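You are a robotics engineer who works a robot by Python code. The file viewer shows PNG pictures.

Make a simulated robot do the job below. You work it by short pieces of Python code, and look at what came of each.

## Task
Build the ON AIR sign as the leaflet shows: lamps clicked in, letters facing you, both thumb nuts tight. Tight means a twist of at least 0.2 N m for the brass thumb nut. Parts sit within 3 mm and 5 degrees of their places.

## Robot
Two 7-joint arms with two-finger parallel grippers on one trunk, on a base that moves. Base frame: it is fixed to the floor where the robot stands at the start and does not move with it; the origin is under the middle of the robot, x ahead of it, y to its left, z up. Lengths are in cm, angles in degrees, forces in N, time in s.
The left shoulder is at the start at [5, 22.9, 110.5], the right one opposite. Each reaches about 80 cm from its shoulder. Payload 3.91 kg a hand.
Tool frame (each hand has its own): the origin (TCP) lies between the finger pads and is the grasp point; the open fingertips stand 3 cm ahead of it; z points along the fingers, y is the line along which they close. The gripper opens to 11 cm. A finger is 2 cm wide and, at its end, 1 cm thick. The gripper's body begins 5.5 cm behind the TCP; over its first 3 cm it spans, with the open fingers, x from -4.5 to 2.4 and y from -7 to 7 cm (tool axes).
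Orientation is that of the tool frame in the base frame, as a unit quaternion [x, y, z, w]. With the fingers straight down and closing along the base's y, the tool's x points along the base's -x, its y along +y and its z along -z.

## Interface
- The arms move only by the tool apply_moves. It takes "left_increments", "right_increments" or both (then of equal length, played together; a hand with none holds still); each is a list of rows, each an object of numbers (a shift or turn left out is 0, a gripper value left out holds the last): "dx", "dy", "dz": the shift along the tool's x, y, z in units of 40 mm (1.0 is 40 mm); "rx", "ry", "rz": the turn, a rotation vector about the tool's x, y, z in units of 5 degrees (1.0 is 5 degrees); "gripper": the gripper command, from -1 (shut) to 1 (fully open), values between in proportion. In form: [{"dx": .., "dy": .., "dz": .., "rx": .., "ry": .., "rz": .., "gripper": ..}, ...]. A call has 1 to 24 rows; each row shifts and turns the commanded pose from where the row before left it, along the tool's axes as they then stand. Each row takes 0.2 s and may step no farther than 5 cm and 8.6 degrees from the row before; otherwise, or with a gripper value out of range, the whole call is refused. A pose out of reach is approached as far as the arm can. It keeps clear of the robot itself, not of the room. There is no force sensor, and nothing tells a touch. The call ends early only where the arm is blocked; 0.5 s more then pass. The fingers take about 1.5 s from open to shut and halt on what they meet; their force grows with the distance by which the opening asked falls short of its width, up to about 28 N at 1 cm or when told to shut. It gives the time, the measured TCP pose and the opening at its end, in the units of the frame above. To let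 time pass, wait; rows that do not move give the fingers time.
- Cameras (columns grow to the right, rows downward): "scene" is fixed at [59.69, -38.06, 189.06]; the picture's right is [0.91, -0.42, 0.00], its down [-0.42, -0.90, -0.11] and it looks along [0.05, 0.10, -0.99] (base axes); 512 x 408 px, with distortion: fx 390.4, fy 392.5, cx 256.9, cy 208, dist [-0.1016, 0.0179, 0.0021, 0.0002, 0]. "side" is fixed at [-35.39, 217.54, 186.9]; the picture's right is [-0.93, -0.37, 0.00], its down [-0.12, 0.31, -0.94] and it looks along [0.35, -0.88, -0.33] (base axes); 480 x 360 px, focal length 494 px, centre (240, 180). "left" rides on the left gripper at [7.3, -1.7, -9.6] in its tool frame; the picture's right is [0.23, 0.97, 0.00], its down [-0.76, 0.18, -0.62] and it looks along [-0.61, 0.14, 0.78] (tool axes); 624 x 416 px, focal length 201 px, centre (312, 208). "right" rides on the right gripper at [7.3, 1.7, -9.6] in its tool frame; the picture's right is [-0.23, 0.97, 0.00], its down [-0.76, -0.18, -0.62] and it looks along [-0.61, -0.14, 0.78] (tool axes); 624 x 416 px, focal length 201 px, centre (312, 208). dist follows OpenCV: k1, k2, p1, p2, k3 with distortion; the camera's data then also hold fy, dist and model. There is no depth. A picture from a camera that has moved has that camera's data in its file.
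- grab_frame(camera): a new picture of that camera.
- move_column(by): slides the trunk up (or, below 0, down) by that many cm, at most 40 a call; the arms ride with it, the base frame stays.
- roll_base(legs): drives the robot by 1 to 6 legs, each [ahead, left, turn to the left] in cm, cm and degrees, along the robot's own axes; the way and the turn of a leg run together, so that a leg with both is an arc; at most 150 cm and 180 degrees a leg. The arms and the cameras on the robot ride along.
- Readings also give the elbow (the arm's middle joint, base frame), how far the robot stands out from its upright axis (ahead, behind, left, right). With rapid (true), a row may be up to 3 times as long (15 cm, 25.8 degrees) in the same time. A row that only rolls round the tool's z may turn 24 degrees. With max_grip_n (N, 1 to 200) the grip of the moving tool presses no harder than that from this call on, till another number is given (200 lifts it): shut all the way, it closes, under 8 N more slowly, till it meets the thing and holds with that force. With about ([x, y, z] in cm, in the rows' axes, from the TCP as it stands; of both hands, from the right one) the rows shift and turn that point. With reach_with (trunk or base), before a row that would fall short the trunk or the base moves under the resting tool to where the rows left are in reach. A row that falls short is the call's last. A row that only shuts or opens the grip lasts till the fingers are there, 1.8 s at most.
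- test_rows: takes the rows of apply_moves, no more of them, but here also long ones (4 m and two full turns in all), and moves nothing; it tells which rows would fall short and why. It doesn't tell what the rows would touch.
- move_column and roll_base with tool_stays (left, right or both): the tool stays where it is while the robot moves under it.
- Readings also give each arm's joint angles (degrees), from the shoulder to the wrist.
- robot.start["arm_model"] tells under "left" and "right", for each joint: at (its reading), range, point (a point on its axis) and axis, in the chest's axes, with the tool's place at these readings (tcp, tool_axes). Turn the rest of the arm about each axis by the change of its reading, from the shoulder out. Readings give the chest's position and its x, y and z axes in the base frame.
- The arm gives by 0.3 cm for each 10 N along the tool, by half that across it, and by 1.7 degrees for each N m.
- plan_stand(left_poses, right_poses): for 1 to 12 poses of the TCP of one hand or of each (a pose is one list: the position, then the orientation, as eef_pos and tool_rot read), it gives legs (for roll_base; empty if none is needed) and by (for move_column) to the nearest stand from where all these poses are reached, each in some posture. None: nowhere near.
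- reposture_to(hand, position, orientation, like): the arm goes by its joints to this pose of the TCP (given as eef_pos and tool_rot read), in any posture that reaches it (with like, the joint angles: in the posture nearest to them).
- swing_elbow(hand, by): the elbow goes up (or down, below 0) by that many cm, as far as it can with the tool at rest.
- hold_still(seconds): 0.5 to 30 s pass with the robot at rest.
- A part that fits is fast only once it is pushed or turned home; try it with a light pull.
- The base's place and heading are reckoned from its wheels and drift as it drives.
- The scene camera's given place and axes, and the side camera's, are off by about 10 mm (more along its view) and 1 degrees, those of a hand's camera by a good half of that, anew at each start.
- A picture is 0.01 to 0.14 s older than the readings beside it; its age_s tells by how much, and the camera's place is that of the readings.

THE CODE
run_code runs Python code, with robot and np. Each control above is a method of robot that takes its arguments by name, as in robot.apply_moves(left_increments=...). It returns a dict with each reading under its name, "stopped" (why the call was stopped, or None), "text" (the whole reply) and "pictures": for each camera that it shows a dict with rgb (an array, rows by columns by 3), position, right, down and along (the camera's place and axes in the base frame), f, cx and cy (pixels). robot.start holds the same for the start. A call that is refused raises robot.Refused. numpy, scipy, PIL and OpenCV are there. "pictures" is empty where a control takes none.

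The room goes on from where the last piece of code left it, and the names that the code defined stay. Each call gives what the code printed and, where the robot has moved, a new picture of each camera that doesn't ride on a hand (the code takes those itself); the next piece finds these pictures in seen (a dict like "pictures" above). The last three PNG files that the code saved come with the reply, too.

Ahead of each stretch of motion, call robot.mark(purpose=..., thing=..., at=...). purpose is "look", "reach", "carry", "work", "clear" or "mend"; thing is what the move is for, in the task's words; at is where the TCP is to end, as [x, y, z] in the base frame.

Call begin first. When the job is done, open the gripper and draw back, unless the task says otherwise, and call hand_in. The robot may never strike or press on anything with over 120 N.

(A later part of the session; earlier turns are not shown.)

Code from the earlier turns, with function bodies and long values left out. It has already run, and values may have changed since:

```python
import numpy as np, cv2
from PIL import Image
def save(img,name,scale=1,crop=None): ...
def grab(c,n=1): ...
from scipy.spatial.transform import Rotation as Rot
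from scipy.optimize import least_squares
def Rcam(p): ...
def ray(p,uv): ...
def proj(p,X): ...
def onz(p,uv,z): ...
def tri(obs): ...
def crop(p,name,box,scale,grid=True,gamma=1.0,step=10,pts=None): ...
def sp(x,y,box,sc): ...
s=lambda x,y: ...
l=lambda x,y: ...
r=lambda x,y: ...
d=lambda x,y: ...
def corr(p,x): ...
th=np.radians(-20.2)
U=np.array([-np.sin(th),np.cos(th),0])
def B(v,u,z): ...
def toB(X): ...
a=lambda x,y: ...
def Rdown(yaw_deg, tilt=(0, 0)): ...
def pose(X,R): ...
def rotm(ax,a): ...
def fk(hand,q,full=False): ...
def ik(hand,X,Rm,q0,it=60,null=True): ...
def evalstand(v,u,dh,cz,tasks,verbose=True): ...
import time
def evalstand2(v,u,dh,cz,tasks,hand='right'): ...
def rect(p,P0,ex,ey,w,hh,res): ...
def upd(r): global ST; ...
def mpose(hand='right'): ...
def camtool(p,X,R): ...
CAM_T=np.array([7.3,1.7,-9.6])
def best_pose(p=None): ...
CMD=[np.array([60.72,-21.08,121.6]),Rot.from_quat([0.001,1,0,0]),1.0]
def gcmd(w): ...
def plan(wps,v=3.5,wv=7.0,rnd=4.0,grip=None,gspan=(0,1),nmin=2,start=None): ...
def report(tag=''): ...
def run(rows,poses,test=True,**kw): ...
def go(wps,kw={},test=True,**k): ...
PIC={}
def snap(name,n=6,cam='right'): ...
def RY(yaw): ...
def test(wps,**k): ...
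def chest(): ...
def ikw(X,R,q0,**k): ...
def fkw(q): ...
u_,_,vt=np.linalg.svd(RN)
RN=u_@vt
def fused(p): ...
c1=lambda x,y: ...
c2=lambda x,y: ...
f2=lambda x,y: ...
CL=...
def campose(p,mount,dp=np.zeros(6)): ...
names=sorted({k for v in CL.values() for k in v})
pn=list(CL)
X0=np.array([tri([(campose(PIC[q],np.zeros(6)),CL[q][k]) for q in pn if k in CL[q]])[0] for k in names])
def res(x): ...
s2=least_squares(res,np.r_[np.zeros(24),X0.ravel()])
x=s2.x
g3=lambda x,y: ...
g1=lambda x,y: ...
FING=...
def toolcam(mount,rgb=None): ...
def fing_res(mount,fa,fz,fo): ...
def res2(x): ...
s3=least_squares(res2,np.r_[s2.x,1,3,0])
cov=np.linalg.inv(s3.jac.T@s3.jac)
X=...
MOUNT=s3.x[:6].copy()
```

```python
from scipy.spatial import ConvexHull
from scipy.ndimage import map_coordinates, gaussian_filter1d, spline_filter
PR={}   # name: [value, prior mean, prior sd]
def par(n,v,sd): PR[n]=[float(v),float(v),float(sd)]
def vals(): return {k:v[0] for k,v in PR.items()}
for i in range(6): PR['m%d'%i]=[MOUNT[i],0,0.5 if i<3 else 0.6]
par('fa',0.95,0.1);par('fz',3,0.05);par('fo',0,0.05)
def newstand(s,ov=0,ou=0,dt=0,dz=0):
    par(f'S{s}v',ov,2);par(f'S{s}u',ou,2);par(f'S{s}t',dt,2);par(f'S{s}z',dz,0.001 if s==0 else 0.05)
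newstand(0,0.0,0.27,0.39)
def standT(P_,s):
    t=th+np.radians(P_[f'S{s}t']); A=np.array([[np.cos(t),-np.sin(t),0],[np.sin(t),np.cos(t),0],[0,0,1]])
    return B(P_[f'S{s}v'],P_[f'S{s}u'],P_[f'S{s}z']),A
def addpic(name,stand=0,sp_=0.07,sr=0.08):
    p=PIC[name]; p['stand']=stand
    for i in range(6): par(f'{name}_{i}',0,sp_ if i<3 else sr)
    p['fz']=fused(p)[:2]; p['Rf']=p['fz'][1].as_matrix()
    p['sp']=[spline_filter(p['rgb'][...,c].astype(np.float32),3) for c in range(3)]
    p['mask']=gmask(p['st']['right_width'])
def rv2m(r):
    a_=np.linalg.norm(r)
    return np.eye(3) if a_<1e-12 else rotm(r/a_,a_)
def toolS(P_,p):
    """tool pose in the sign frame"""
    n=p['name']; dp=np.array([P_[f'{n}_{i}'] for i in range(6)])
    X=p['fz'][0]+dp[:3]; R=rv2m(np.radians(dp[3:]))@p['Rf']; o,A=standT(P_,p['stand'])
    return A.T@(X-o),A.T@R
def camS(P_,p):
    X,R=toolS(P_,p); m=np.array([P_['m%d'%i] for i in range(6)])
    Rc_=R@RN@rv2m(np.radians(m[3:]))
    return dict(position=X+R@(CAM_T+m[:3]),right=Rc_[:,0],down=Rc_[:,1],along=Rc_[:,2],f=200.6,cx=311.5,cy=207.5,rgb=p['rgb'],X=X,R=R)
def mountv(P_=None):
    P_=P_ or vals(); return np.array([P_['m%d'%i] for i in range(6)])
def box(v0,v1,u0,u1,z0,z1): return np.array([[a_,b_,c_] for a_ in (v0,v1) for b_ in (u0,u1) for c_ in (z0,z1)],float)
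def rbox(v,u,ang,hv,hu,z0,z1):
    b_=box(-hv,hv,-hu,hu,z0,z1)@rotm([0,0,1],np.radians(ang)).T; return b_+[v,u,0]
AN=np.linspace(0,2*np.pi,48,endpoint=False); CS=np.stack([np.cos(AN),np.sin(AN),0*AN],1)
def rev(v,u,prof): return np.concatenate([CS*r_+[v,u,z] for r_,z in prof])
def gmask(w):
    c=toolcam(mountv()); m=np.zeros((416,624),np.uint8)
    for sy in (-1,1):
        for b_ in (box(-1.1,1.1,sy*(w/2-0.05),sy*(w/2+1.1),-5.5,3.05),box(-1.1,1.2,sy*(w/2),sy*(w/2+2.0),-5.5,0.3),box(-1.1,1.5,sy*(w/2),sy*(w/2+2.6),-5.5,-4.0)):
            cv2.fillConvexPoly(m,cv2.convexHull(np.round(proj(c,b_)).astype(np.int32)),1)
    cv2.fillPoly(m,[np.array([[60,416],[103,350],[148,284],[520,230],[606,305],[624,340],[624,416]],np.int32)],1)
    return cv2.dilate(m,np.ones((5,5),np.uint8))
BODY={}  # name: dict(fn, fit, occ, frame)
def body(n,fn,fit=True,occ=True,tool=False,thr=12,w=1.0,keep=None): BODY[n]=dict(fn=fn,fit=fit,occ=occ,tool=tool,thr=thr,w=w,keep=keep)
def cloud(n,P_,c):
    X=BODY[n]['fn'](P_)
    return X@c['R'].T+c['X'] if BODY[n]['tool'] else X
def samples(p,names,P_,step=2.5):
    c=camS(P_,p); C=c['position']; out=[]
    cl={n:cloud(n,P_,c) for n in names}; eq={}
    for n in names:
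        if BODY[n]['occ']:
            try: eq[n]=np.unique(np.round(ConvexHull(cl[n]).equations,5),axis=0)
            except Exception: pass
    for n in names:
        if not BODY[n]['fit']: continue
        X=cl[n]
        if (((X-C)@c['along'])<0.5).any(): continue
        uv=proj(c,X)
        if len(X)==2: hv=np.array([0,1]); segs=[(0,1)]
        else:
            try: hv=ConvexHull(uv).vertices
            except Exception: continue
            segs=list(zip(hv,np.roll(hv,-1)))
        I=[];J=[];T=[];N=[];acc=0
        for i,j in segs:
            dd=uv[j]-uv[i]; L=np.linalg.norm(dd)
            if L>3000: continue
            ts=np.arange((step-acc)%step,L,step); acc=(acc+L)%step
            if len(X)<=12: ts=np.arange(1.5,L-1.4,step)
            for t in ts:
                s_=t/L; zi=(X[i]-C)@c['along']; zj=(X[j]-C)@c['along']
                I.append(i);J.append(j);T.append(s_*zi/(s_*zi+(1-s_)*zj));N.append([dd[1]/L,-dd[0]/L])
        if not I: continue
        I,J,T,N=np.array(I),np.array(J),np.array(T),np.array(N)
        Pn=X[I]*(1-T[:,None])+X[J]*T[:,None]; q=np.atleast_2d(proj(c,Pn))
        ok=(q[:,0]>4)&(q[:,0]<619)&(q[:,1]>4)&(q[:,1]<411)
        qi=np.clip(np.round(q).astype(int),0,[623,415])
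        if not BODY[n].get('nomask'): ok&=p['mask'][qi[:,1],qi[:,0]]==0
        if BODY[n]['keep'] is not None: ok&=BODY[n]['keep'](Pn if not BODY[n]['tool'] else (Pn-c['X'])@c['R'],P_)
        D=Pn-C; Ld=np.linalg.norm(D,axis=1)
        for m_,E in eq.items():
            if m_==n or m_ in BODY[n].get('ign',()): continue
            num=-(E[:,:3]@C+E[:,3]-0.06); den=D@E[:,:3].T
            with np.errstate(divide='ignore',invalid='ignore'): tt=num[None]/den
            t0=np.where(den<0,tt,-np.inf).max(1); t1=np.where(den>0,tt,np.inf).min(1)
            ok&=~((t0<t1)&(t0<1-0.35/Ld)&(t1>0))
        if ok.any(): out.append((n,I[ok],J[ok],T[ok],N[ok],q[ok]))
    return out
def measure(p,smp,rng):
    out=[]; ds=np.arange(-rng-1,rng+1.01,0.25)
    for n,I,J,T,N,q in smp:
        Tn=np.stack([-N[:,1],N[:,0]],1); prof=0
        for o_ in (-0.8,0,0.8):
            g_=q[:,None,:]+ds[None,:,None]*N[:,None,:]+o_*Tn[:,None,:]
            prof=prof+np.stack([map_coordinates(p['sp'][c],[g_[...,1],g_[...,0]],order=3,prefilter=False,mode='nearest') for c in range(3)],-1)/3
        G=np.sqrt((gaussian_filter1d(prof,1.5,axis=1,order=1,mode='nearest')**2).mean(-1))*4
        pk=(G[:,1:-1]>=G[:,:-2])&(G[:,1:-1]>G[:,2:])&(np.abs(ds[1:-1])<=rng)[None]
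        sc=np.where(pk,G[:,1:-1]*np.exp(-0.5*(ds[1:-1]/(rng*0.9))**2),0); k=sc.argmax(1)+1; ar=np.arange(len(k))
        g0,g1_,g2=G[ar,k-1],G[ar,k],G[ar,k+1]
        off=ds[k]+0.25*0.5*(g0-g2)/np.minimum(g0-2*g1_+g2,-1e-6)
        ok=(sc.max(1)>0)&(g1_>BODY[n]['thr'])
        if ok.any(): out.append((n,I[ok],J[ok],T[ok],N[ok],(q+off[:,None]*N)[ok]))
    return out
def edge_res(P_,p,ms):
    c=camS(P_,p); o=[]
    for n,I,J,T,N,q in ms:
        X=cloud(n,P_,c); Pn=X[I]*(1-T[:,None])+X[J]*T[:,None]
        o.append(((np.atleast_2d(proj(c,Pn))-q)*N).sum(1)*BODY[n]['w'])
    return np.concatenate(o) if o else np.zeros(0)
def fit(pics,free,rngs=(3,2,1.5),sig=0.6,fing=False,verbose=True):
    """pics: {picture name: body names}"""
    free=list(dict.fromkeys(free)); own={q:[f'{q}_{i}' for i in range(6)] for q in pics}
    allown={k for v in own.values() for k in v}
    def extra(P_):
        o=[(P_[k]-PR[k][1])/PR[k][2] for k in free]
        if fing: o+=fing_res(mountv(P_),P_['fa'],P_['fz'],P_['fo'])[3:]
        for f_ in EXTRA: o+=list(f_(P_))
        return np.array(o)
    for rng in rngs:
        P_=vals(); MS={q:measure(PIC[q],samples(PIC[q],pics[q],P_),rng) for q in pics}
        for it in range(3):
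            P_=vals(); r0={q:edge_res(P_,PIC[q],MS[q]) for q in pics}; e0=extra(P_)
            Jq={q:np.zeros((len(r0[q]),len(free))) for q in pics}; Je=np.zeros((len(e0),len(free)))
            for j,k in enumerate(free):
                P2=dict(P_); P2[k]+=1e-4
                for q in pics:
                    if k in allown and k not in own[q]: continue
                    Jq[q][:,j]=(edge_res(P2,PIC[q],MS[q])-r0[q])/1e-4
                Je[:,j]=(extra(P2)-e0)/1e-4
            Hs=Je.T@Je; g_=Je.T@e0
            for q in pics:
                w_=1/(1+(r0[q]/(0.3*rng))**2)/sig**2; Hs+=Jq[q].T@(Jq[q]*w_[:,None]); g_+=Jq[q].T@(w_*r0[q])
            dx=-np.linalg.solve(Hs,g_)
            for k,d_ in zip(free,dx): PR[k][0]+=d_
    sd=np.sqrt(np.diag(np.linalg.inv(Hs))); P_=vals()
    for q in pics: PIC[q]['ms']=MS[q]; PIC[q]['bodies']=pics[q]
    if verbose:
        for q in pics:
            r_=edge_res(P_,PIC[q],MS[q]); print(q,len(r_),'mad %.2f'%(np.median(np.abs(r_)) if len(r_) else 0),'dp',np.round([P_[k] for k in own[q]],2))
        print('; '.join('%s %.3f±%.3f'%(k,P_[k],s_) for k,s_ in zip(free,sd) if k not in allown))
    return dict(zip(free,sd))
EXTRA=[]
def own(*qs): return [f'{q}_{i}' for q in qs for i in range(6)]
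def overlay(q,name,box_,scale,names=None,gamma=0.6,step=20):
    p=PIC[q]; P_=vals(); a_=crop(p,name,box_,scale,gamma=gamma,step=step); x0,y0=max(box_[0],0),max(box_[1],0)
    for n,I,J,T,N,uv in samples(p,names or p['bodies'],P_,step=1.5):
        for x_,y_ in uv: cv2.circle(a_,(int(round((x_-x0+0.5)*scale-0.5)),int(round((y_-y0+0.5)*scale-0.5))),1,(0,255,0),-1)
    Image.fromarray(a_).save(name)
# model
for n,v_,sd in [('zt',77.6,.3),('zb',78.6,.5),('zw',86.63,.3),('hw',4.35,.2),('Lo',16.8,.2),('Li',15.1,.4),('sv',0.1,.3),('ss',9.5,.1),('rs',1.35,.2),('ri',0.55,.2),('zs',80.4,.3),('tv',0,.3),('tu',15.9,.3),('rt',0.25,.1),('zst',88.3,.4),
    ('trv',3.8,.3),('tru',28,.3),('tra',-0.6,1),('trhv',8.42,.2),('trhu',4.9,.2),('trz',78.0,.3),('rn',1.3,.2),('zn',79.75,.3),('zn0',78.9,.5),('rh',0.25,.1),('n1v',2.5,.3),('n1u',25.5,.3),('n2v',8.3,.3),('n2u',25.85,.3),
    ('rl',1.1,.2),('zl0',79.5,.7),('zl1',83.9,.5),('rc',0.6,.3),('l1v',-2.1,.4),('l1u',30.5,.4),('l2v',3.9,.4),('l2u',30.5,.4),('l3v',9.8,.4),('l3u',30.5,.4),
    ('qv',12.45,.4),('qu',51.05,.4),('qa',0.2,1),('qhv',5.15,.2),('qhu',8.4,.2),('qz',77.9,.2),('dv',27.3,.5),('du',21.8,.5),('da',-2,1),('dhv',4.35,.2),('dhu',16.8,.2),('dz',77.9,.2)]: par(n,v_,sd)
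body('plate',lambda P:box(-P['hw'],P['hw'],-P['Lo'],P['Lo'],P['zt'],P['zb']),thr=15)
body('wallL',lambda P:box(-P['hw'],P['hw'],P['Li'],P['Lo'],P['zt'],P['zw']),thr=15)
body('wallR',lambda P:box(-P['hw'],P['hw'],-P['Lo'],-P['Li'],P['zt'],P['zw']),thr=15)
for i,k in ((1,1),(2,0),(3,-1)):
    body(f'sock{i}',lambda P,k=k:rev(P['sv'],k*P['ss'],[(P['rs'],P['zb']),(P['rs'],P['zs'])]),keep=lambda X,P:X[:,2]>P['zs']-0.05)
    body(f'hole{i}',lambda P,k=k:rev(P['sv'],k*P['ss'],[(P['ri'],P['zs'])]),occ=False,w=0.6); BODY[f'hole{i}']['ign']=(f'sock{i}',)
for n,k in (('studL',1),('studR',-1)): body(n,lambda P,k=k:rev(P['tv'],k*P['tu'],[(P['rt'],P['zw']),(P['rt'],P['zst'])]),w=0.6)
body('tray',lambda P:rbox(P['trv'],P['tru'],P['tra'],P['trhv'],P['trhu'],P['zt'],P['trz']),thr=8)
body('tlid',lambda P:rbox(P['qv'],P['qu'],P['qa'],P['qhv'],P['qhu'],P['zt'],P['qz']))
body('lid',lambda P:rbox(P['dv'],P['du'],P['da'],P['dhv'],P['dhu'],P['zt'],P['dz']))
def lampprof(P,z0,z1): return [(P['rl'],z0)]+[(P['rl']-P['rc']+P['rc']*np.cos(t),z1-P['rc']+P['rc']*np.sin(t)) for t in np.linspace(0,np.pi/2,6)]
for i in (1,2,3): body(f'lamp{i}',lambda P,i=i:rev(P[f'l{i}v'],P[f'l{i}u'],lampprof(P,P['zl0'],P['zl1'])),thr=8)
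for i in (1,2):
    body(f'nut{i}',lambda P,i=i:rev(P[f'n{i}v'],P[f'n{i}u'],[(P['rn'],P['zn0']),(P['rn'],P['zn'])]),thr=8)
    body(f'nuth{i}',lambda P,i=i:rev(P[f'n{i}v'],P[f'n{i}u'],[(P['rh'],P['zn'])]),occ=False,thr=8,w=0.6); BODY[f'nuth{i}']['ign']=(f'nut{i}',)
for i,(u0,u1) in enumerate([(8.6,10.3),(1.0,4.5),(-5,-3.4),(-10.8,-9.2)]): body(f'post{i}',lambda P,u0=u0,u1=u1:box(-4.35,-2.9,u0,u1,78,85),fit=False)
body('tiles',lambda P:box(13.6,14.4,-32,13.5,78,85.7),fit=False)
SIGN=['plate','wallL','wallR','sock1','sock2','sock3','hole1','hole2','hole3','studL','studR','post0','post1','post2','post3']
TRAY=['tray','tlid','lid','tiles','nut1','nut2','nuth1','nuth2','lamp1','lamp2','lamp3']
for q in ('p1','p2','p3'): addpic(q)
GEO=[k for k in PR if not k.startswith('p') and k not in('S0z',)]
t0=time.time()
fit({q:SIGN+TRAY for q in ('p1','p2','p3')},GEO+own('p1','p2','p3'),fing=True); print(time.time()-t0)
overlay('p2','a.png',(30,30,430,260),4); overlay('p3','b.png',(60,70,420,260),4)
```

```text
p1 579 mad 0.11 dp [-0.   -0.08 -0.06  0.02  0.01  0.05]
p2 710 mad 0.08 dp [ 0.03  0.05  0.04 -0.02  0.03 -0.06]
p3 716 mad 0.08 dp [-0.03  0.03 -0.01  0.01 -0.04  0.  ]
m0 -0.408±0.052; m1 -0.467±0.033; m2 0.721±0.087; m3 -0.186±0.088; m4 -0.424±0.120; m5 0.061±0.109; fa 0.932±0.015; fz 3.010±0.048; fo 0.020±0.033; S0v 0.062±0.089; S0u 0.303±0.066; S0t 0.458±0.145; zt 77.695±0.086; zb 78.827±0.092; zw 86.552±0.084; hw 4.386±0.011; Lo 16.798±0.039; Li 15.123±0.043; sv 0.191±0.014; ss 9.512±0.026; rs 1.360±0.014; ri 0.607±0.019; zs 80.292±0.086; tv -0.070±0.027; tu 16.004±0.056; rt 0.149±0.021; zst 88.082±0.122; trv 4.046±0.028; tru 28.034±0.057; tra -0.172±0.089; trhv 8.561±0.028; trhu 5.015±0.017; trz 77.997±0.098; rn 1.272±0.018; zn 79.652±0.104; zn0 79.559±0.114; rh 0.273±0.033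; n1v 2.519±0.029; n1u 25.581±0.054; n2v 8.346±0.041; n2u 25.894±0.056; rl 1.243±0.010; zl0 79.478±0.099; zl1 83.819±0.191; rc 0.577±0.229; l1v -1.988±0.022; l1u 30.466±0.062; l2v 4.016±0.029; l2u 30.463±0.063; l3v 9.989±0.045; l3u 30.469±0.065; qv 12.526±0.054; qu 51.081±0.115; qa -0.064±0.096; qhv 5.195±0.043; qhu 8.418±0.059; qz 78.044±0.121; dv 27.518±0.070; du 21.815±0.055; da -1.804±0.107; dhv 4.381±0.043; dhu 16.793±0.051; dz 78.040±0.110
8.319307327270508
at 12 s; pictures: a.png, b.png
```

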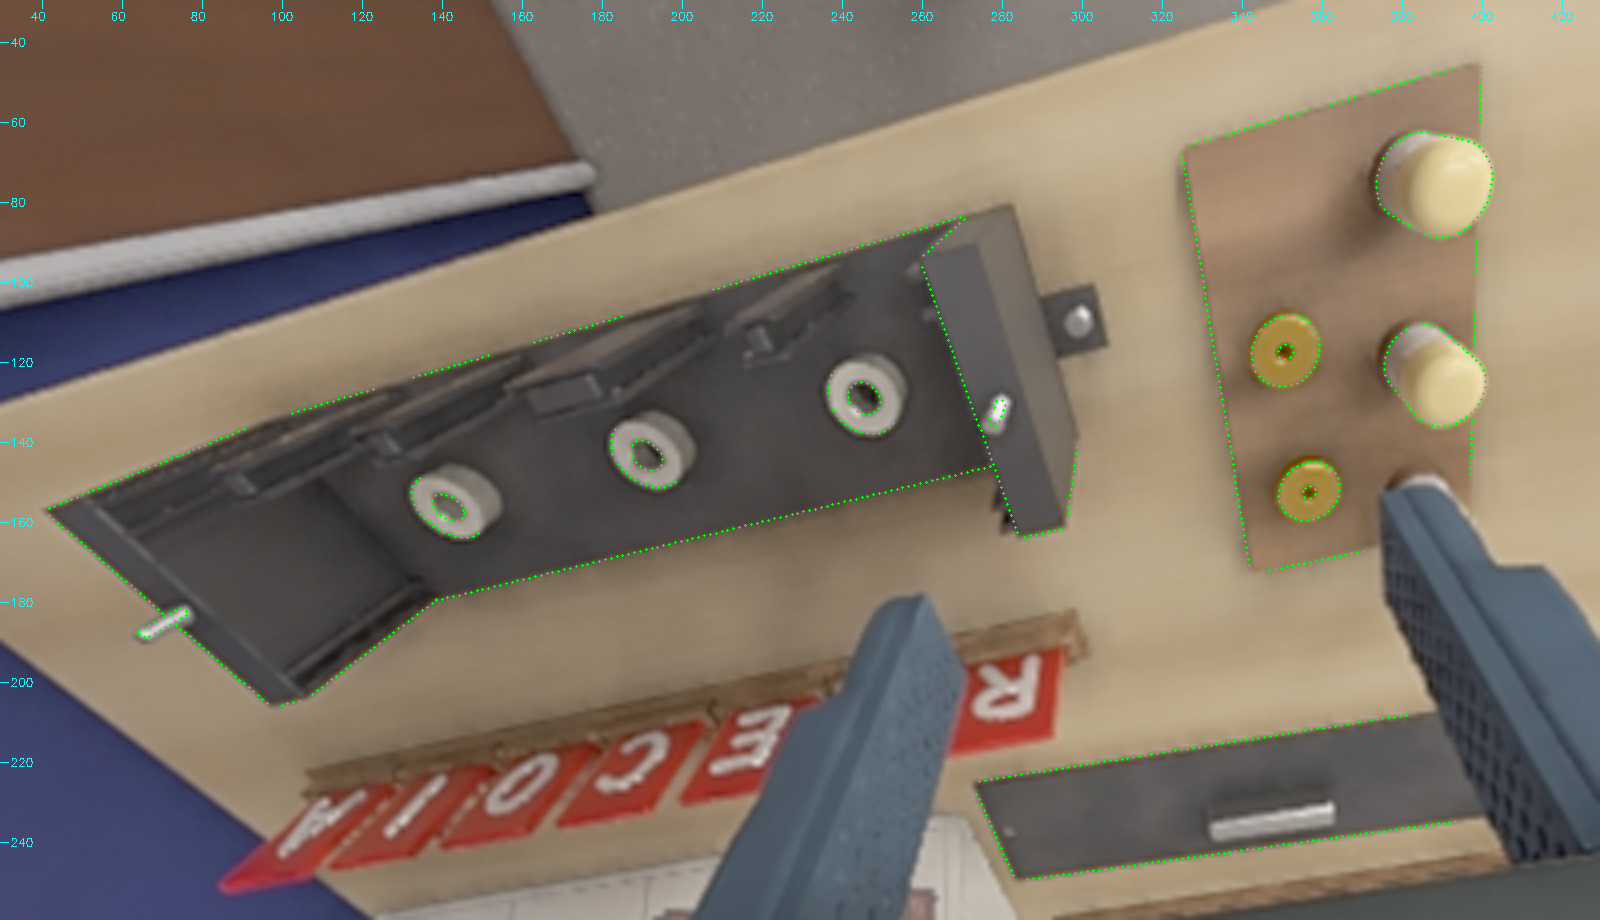

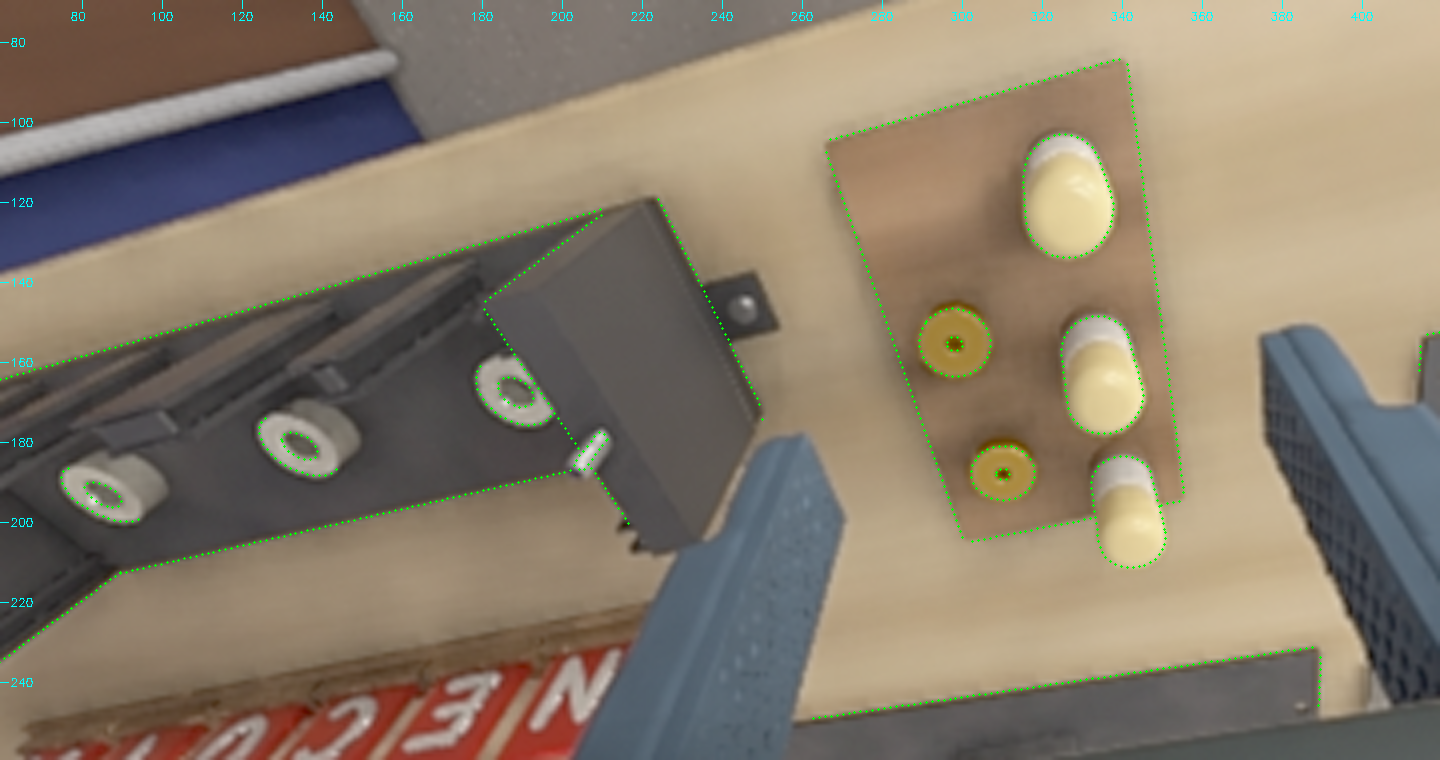

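```python
STAND=0
def W(v,u,z):
    o,A=standT(vals(),STAND); return o+A@np.array([v,u,z],float)
def RS(yaw): return Rdown(np.degrees(th)+PR[f'S{STAND}t'][0]+yaw)
def toS(X):
    o,A=standT(vals(),STAND); return A.T@(np.array(X)-o)
def mark(purpose,thing,X): robot.mark(purpose=purpose,thing=thing,at=[float(round(v,2)) for v in X])
def locate(name,bodies,free=(),n=6,rngs=(3,2,1.5),verbose=True):
    snap(name,n); addpic(name,STAND)
    fit({name:bodies},own(name)+list(free),rngs=rngs,verbose=verbose)
    return where(name)
def where(name):
    p=PIC[name]; X,R=toolS(vals(),p); o,A=standT(vals(),p['stand'])
    Xc=A.T@(p['cmd'][0]-o); Rc_=A.T@p['cmd'][1].as_matrix()
    yaw=np.degrees(np.arctan2(-R[1,0],-R[0,0]))
    print(name,'TCP in sign frame',X,'actual-cmd',X-Xc,'rot err',np.degrees(Rot.from_matrix(R@Rc_.T).as_rotvec()),'yaw %.2f'%yaw,'z axis',np.degrees(R[:2,2]))
    return X,R
P_=vals(); lv,lu=P_['l1v'],P_['l1u']
mark('reach','lamp',W(lv,lu,83.7))
go([(W(lv,lu,88.2),RS(0))],grip=gcmd(4.6),v=3)
X,R=locate('p4',SIGN+TRAY)
overlay('p4','a.png',(60,60,480,290),3.5)
```

```text
t 13.6 stop None | at [-2.1  30.9  88.11] meas-cmd [ 0.07  0.15 -0.09] rot [-0.17  0.32 -0.18] w 4.59 | q [80.3, 27.4, -107.5, 107.1, -105.0, 72.1, -76.7] elbow [  3.   3. 117.] chest z 122.23
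p4 644 mad 0.12 dp [-0.03  0.04 -0.04 -0.01  0.01  0.02]

p4 TCP in sign frame [-1.906 30.549 88.095] actual-cmd [ 0.082  0.083 -0.105] rot err [-0.217  0.294 -0.187] yaw -0.19 z axis [-0.294 -0.217]
at 14 s; pictures: scene, side, a.png
```

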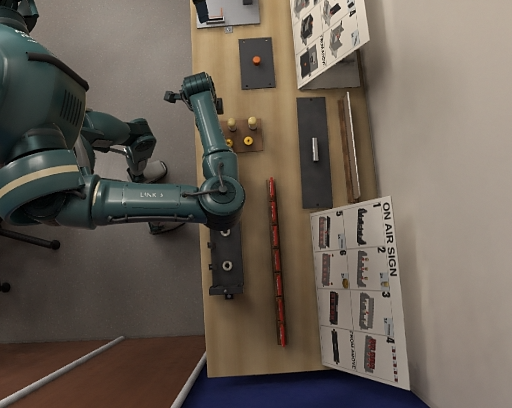

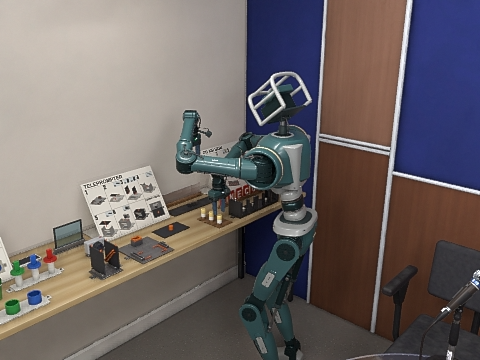

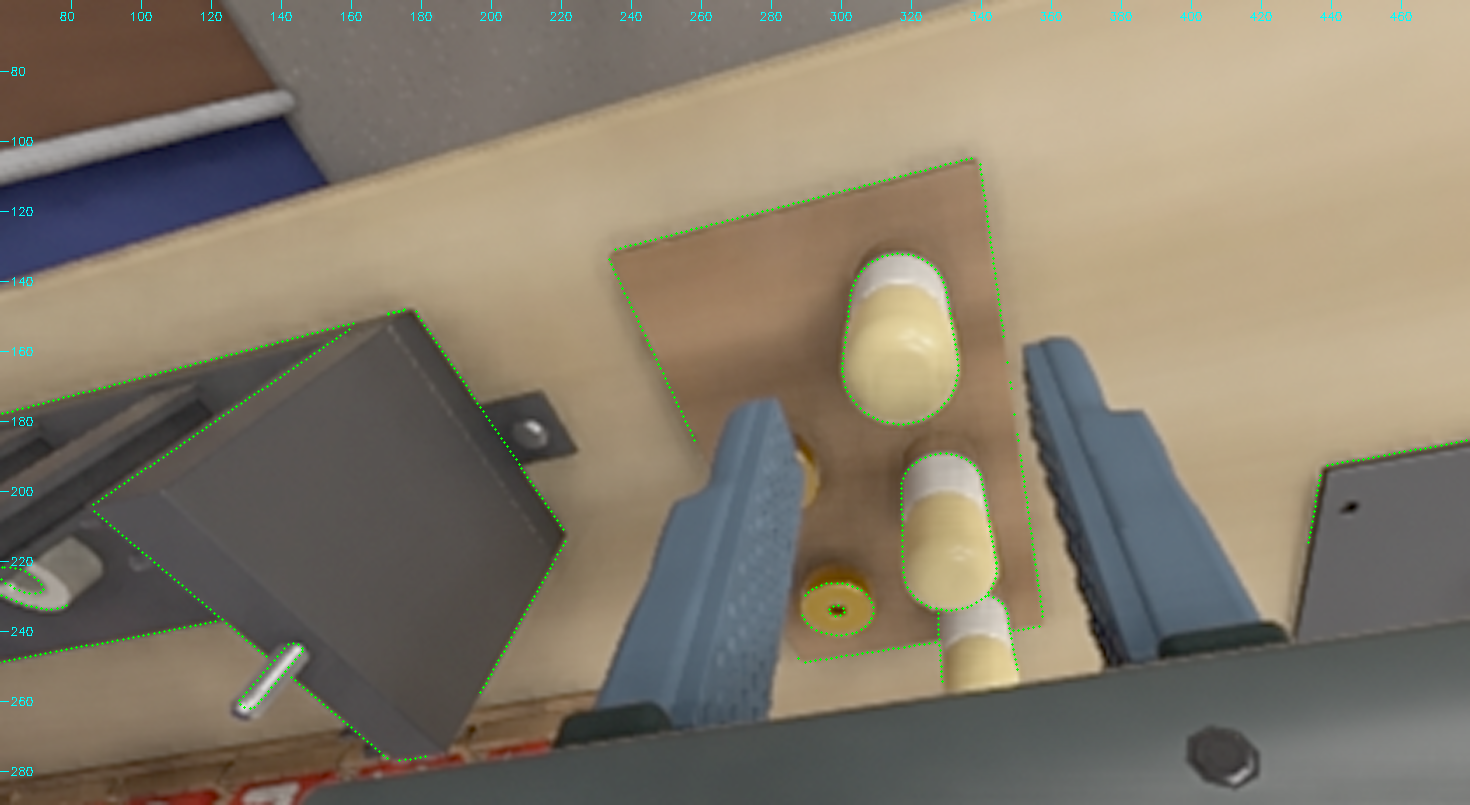

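```python
g4=lambda x,y: sp(x,y,(60,60),3.5)
FING+=[(4.6,1,-1,g4(776,397)),(4.6,1,1,g4(1022,345))]
PR['zn0'][0]=78.9; PR['rt'][0]=0.25; PR['zst'][0]=88.3
ALL=['p1','p2','p3','p4']
fit({q:SIGN+TRAY for q in ALL},GEO+own(*ALL),fing=True,rngs=(2,1.5))
X,R=where('p4'); P_=vals(); lv,lu=P_['l1v'],P_['l1u']
def rel(name,target,yaw=None,k=1.0):
    """command that brings the TCP to target (sign frame), allowing for the offset seen in picture name"""
    p=PIC[name]; X,R=toolS(vals(),p); o,A=standT(vals(),p['stand'])
    off=X-A.T@(p['cmd'][0]-o)
    Xc=W(*(np.array(target)-k*off))
    if yaw is None: return Xc,p['cmd'][1]
    E=Rot.from_matrix(A@R)*p['cmd'][1].inv()
    return Xc,Rot.from_rotvec(-k*E.as_rotvec())*RS(yaw)
go([rel('p4',(lv,lu,83.7),0)],v=2,grip=gcmd(3.8))
X,R=locate('p5',SIGN+TRAY)
overlay('p5','a.png',(200,100,440,290),5)
```

```text
p1 580 mad 0.11 dp [ 0.   -0.08 -0.06 -0.    0.    0.03]
p2 709 mad 0.09 dp [ 0.04  0.04  0.03 -0.03  0.02 -0.07]
p3 719 mad 0.08 dp [-0.03  0.01  0.    0.02 -0.04 -0.  ]
p4 643 mad 0.08 dp [-0.01  0.03 -0.03  0.01  0.01  0.03]
m0 -0.397±0.044; m1 -0.484±0.027; m2 0.710±0.075; m3 -0.187±0.071; m4 -0.363±0.102; m5 0.063±0.101; fa 0.939±0.013; fz 3.021±0.047; fo 0.031±0.026; S0v 0.069±0.081; S0u 0.306±0.059; S0t 0.490±0.132; zt 77.733±0.075; zb 78.861±0.078; zw 86.518±0.072; hw 4.384±0.010; Lo 16.818±0.033; Li 15.070±0.038; sv 0.200±0.013; ss 9.509±0.024; rs 1.364±0.013; ri 0.609±0.018; zs 80.274±0.075; tv -0.063±0.022; tu 15.929±0.048; rt 0.159±0.015; zst 88.298±0.086; trv 4.059±0.023; tru 28.034±0.050; tra -0.142±0.066; trhv 8.556±0.024; trhu 5.016±0.013; trz 78.002±0.082; rn 1.273±0.015; zn 79.680±0.087; zn0 79.598±0.090; rh 0.270±0.029; n1v 2.525±0.025; n1u 25.584±0.049; n2v 8.355±0.037; n2u 25.901±0.049; rl 1.237±0.007; zl0 79.514±0.081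; zl1 83.795±0.132; rc 0.461±0.159; l1v -1.979±0.018; l1u 30.460±0.054; l2v 4.012±0.024; l2u 30.460±0.055; l3v 9.987±0.039; l3u 30.466±0.056; qv 12.525±0.038; qu 51.068±0.096; qa -0.096±0.075; qhv 5.179±0.025; qhu 8.402±0.034; qz 78.125±0.084; dv 27.524±0.063; du 21.821±0.050; da -1.843±0.101; dhv 4.389±0.042; dhu 16.793±0.048; dz 78.058±0.106
p4 TCP in sign frame [-1.882 30.542 88.104] actual-cmd [ 0.096  0.078 -0.096] rot err [-0.196  0.305 -0.182] yaw -0.21 z axis [-0.305 -0.196]
 t 14.9 stop None | at [-2.35 30.66 83.67] meas-cmd [-0.08 -0.01 -0.13] rot [ 0.05  0.23 -0.06] w 3.78 | q [76.4, 26.0, -111.1, 103.2, -109.6, 67.1, -77.1] elbow [  2.   3. 115.] chest z 122.26
p5 473 mad 0.16 dp [0.07 0.03 0.04 0.05 0.01 0.05]

p5 TCP in sign frame [-2.016 30.302 83.691] actual-cmd [ 0.058 -0.08  -0.105] rot err [0.004 0.29  0.099] yaw 0.28 z axis [0.014 0.2  ]
at 15 s; pictures: scene, side, a.png
```

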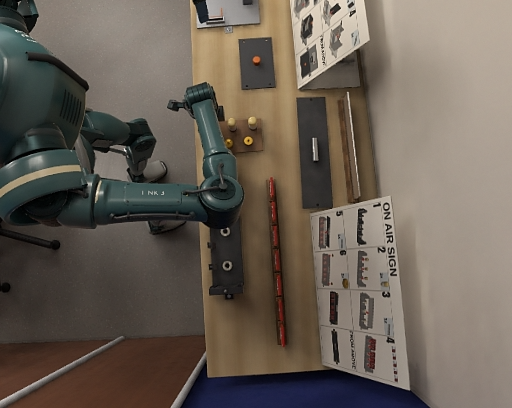

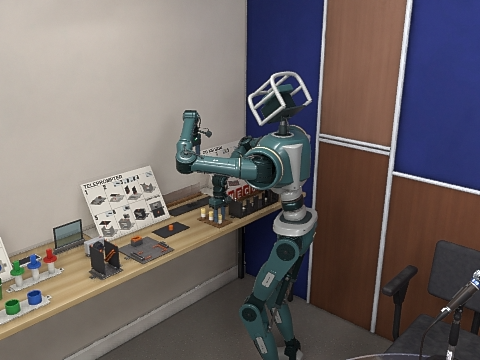

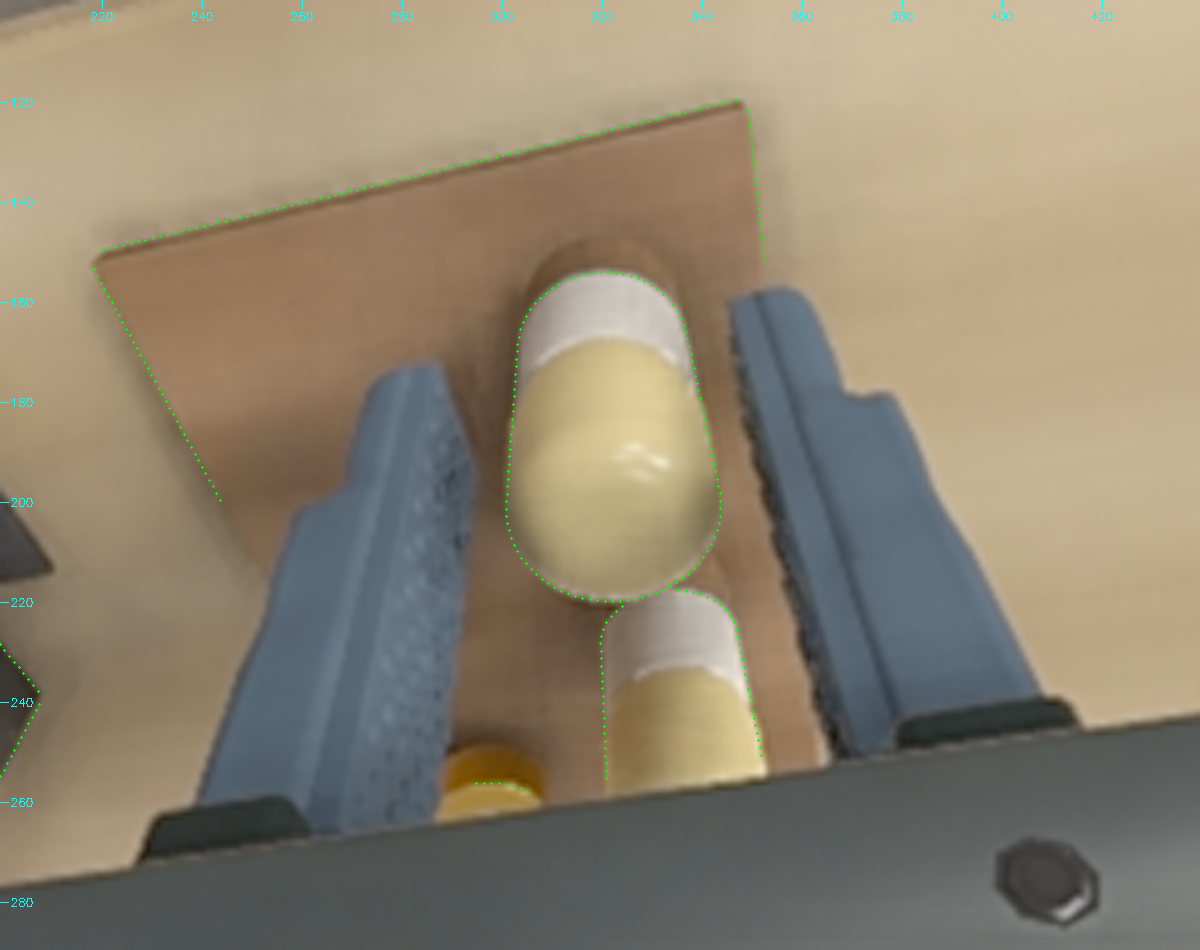

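```python
def grip(w=None,**kw):
    g_=-1.0 if w is None else gcmd(w)
    return run([dict(gripper=g_)],[(CMD[0],CMD[1])],test=False,**kw)
rows,poses=plan([(CMD[0]+U*0.14,CMD[1])],grip=gcmd(2.9),nmin=1)
run(rows+[dict(gripper=-1.0)],poses+[poses[-1]])
for n,v_,sd in [('hx',0,.3),('hy',0,.3),('hz',-0.1,.3),('hrx',0,2),('hry',0,2)]: par(n,v_,sd)
def heldlamp(P):
    L=P['zl1']-P['zl0']; X=rev(0,0,lampprof(P,-L,0))*[1,1,-1]
    return X@rv2m(np.radians([P['hrx'],P['hry'],0])).T+[P['hx'],P['hy'],P['hz']]
body('hlamp',heldlamp,tool=True,thr=8); BODY['hlamp']['nomask']=True
HL=['hx','hy','hz','hrx','hry']
TR2=[b for b in TRAY if b!='lamp1']
X,R=locate('p6',SIGN+TR2+['hlamp'],free=HL)
overlay('p6','a.png',(200,100,440,290),5)
```

```text
t 16.1 stop None | at [-2.21 30.8  83.73] meas-cmd [ 0.05 -0.   -0.07] rot [ 0.05  0.23 -0.06] w 2.34 | q [76.4, 25.7, -111.0, 102.9, -109.5, 67.2, -77.1] elbow [  2.   3. 115.] chest z 122.26
p6 469 mad 0.16 dp [-0.04  0.02 -0.02  0.05  0.04  0.04]
hx 0.003±0.061; hy 0.001±0.015; hz -0.108±0.054; hrx 0.482±0.313; hry 0.072±0.659
p6 TCP in sign frame [-1.975 30.527 83.698] actual-cmd [ 0.098  0.005 -0.098] rot err [0.033 0.253 0.097] yaw 0.28 z axis [0.052 0.229]
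at 16 s; pictures: scene, side, a.png
```

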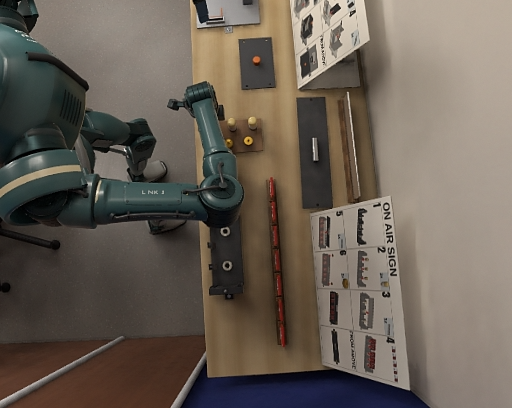

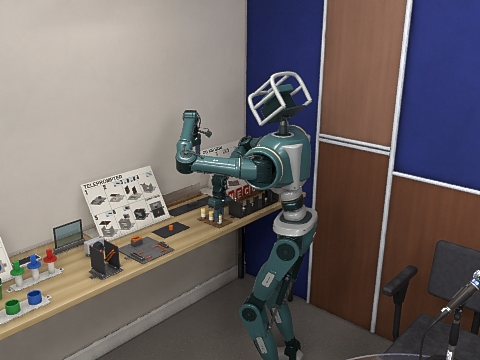

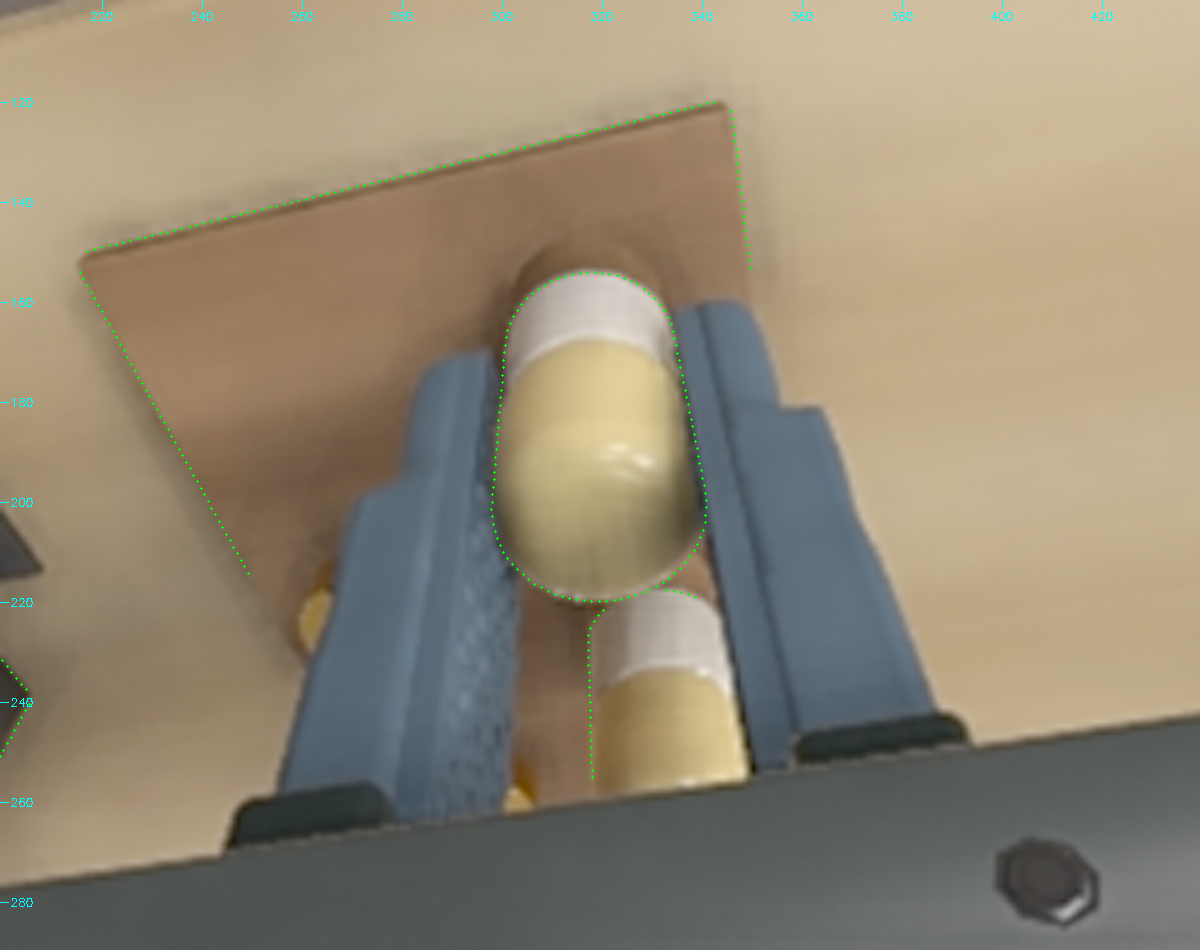

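```python
P_=vals(); sv,ss=P_['sv'],P_['ss']
mark('carry','lamp',W(sv,-ss,84.5))
go([(W(lv,lu,96),RS(0)),(W(sv,-ss,96),RS(0)),(W(sv,-ss,87.2),RS(0))],v=4.5,rnd=6)
X,R=locate('p7',SIGN+['hlamp'],free=HL)
overlay('p7','a.png',(0,0,624,300),2.5)
crop(PIC['p7'],'b.png',(330,20,624,240),5,gamma=0.45,step=20)
crop(PIC['p7'],'c.png',(90,70,384,290),5,gamma=0.45,step=20)
```

```text
t 19.5 stop None | at [ 0.38 -9.18 87.54] meas-cmd [0.03 0.02 0.34] rot [-0.02  0.11 -0.1 ] w 2.34 | q [84.0, 98.9, -117.3, 116.7, -105.6, 60.2, -138.4] elbow [-20. -25. 122.] chest z 122.28
p7 507 mad 0.13 dp [ 0.17 -0.05 -0.1  -0.11  0.01  0.02]
hx -0.025±0.074; hy -0.040±0.019; hz 0.050±0.068; hrx 0.200±0.333; hry -0.735±0.767
p7 TCP in sign frame [ 0.508 -9.587 87.36 ] actual-cmd [ 0.308 -0.078  0.16 ] rot err [-0.123 -0.044 -0.187] yaw -0.19 z axis [ 0.044 -0.123]
at 20 s; pictures: scene, side, a.png, b.png, c.png
```

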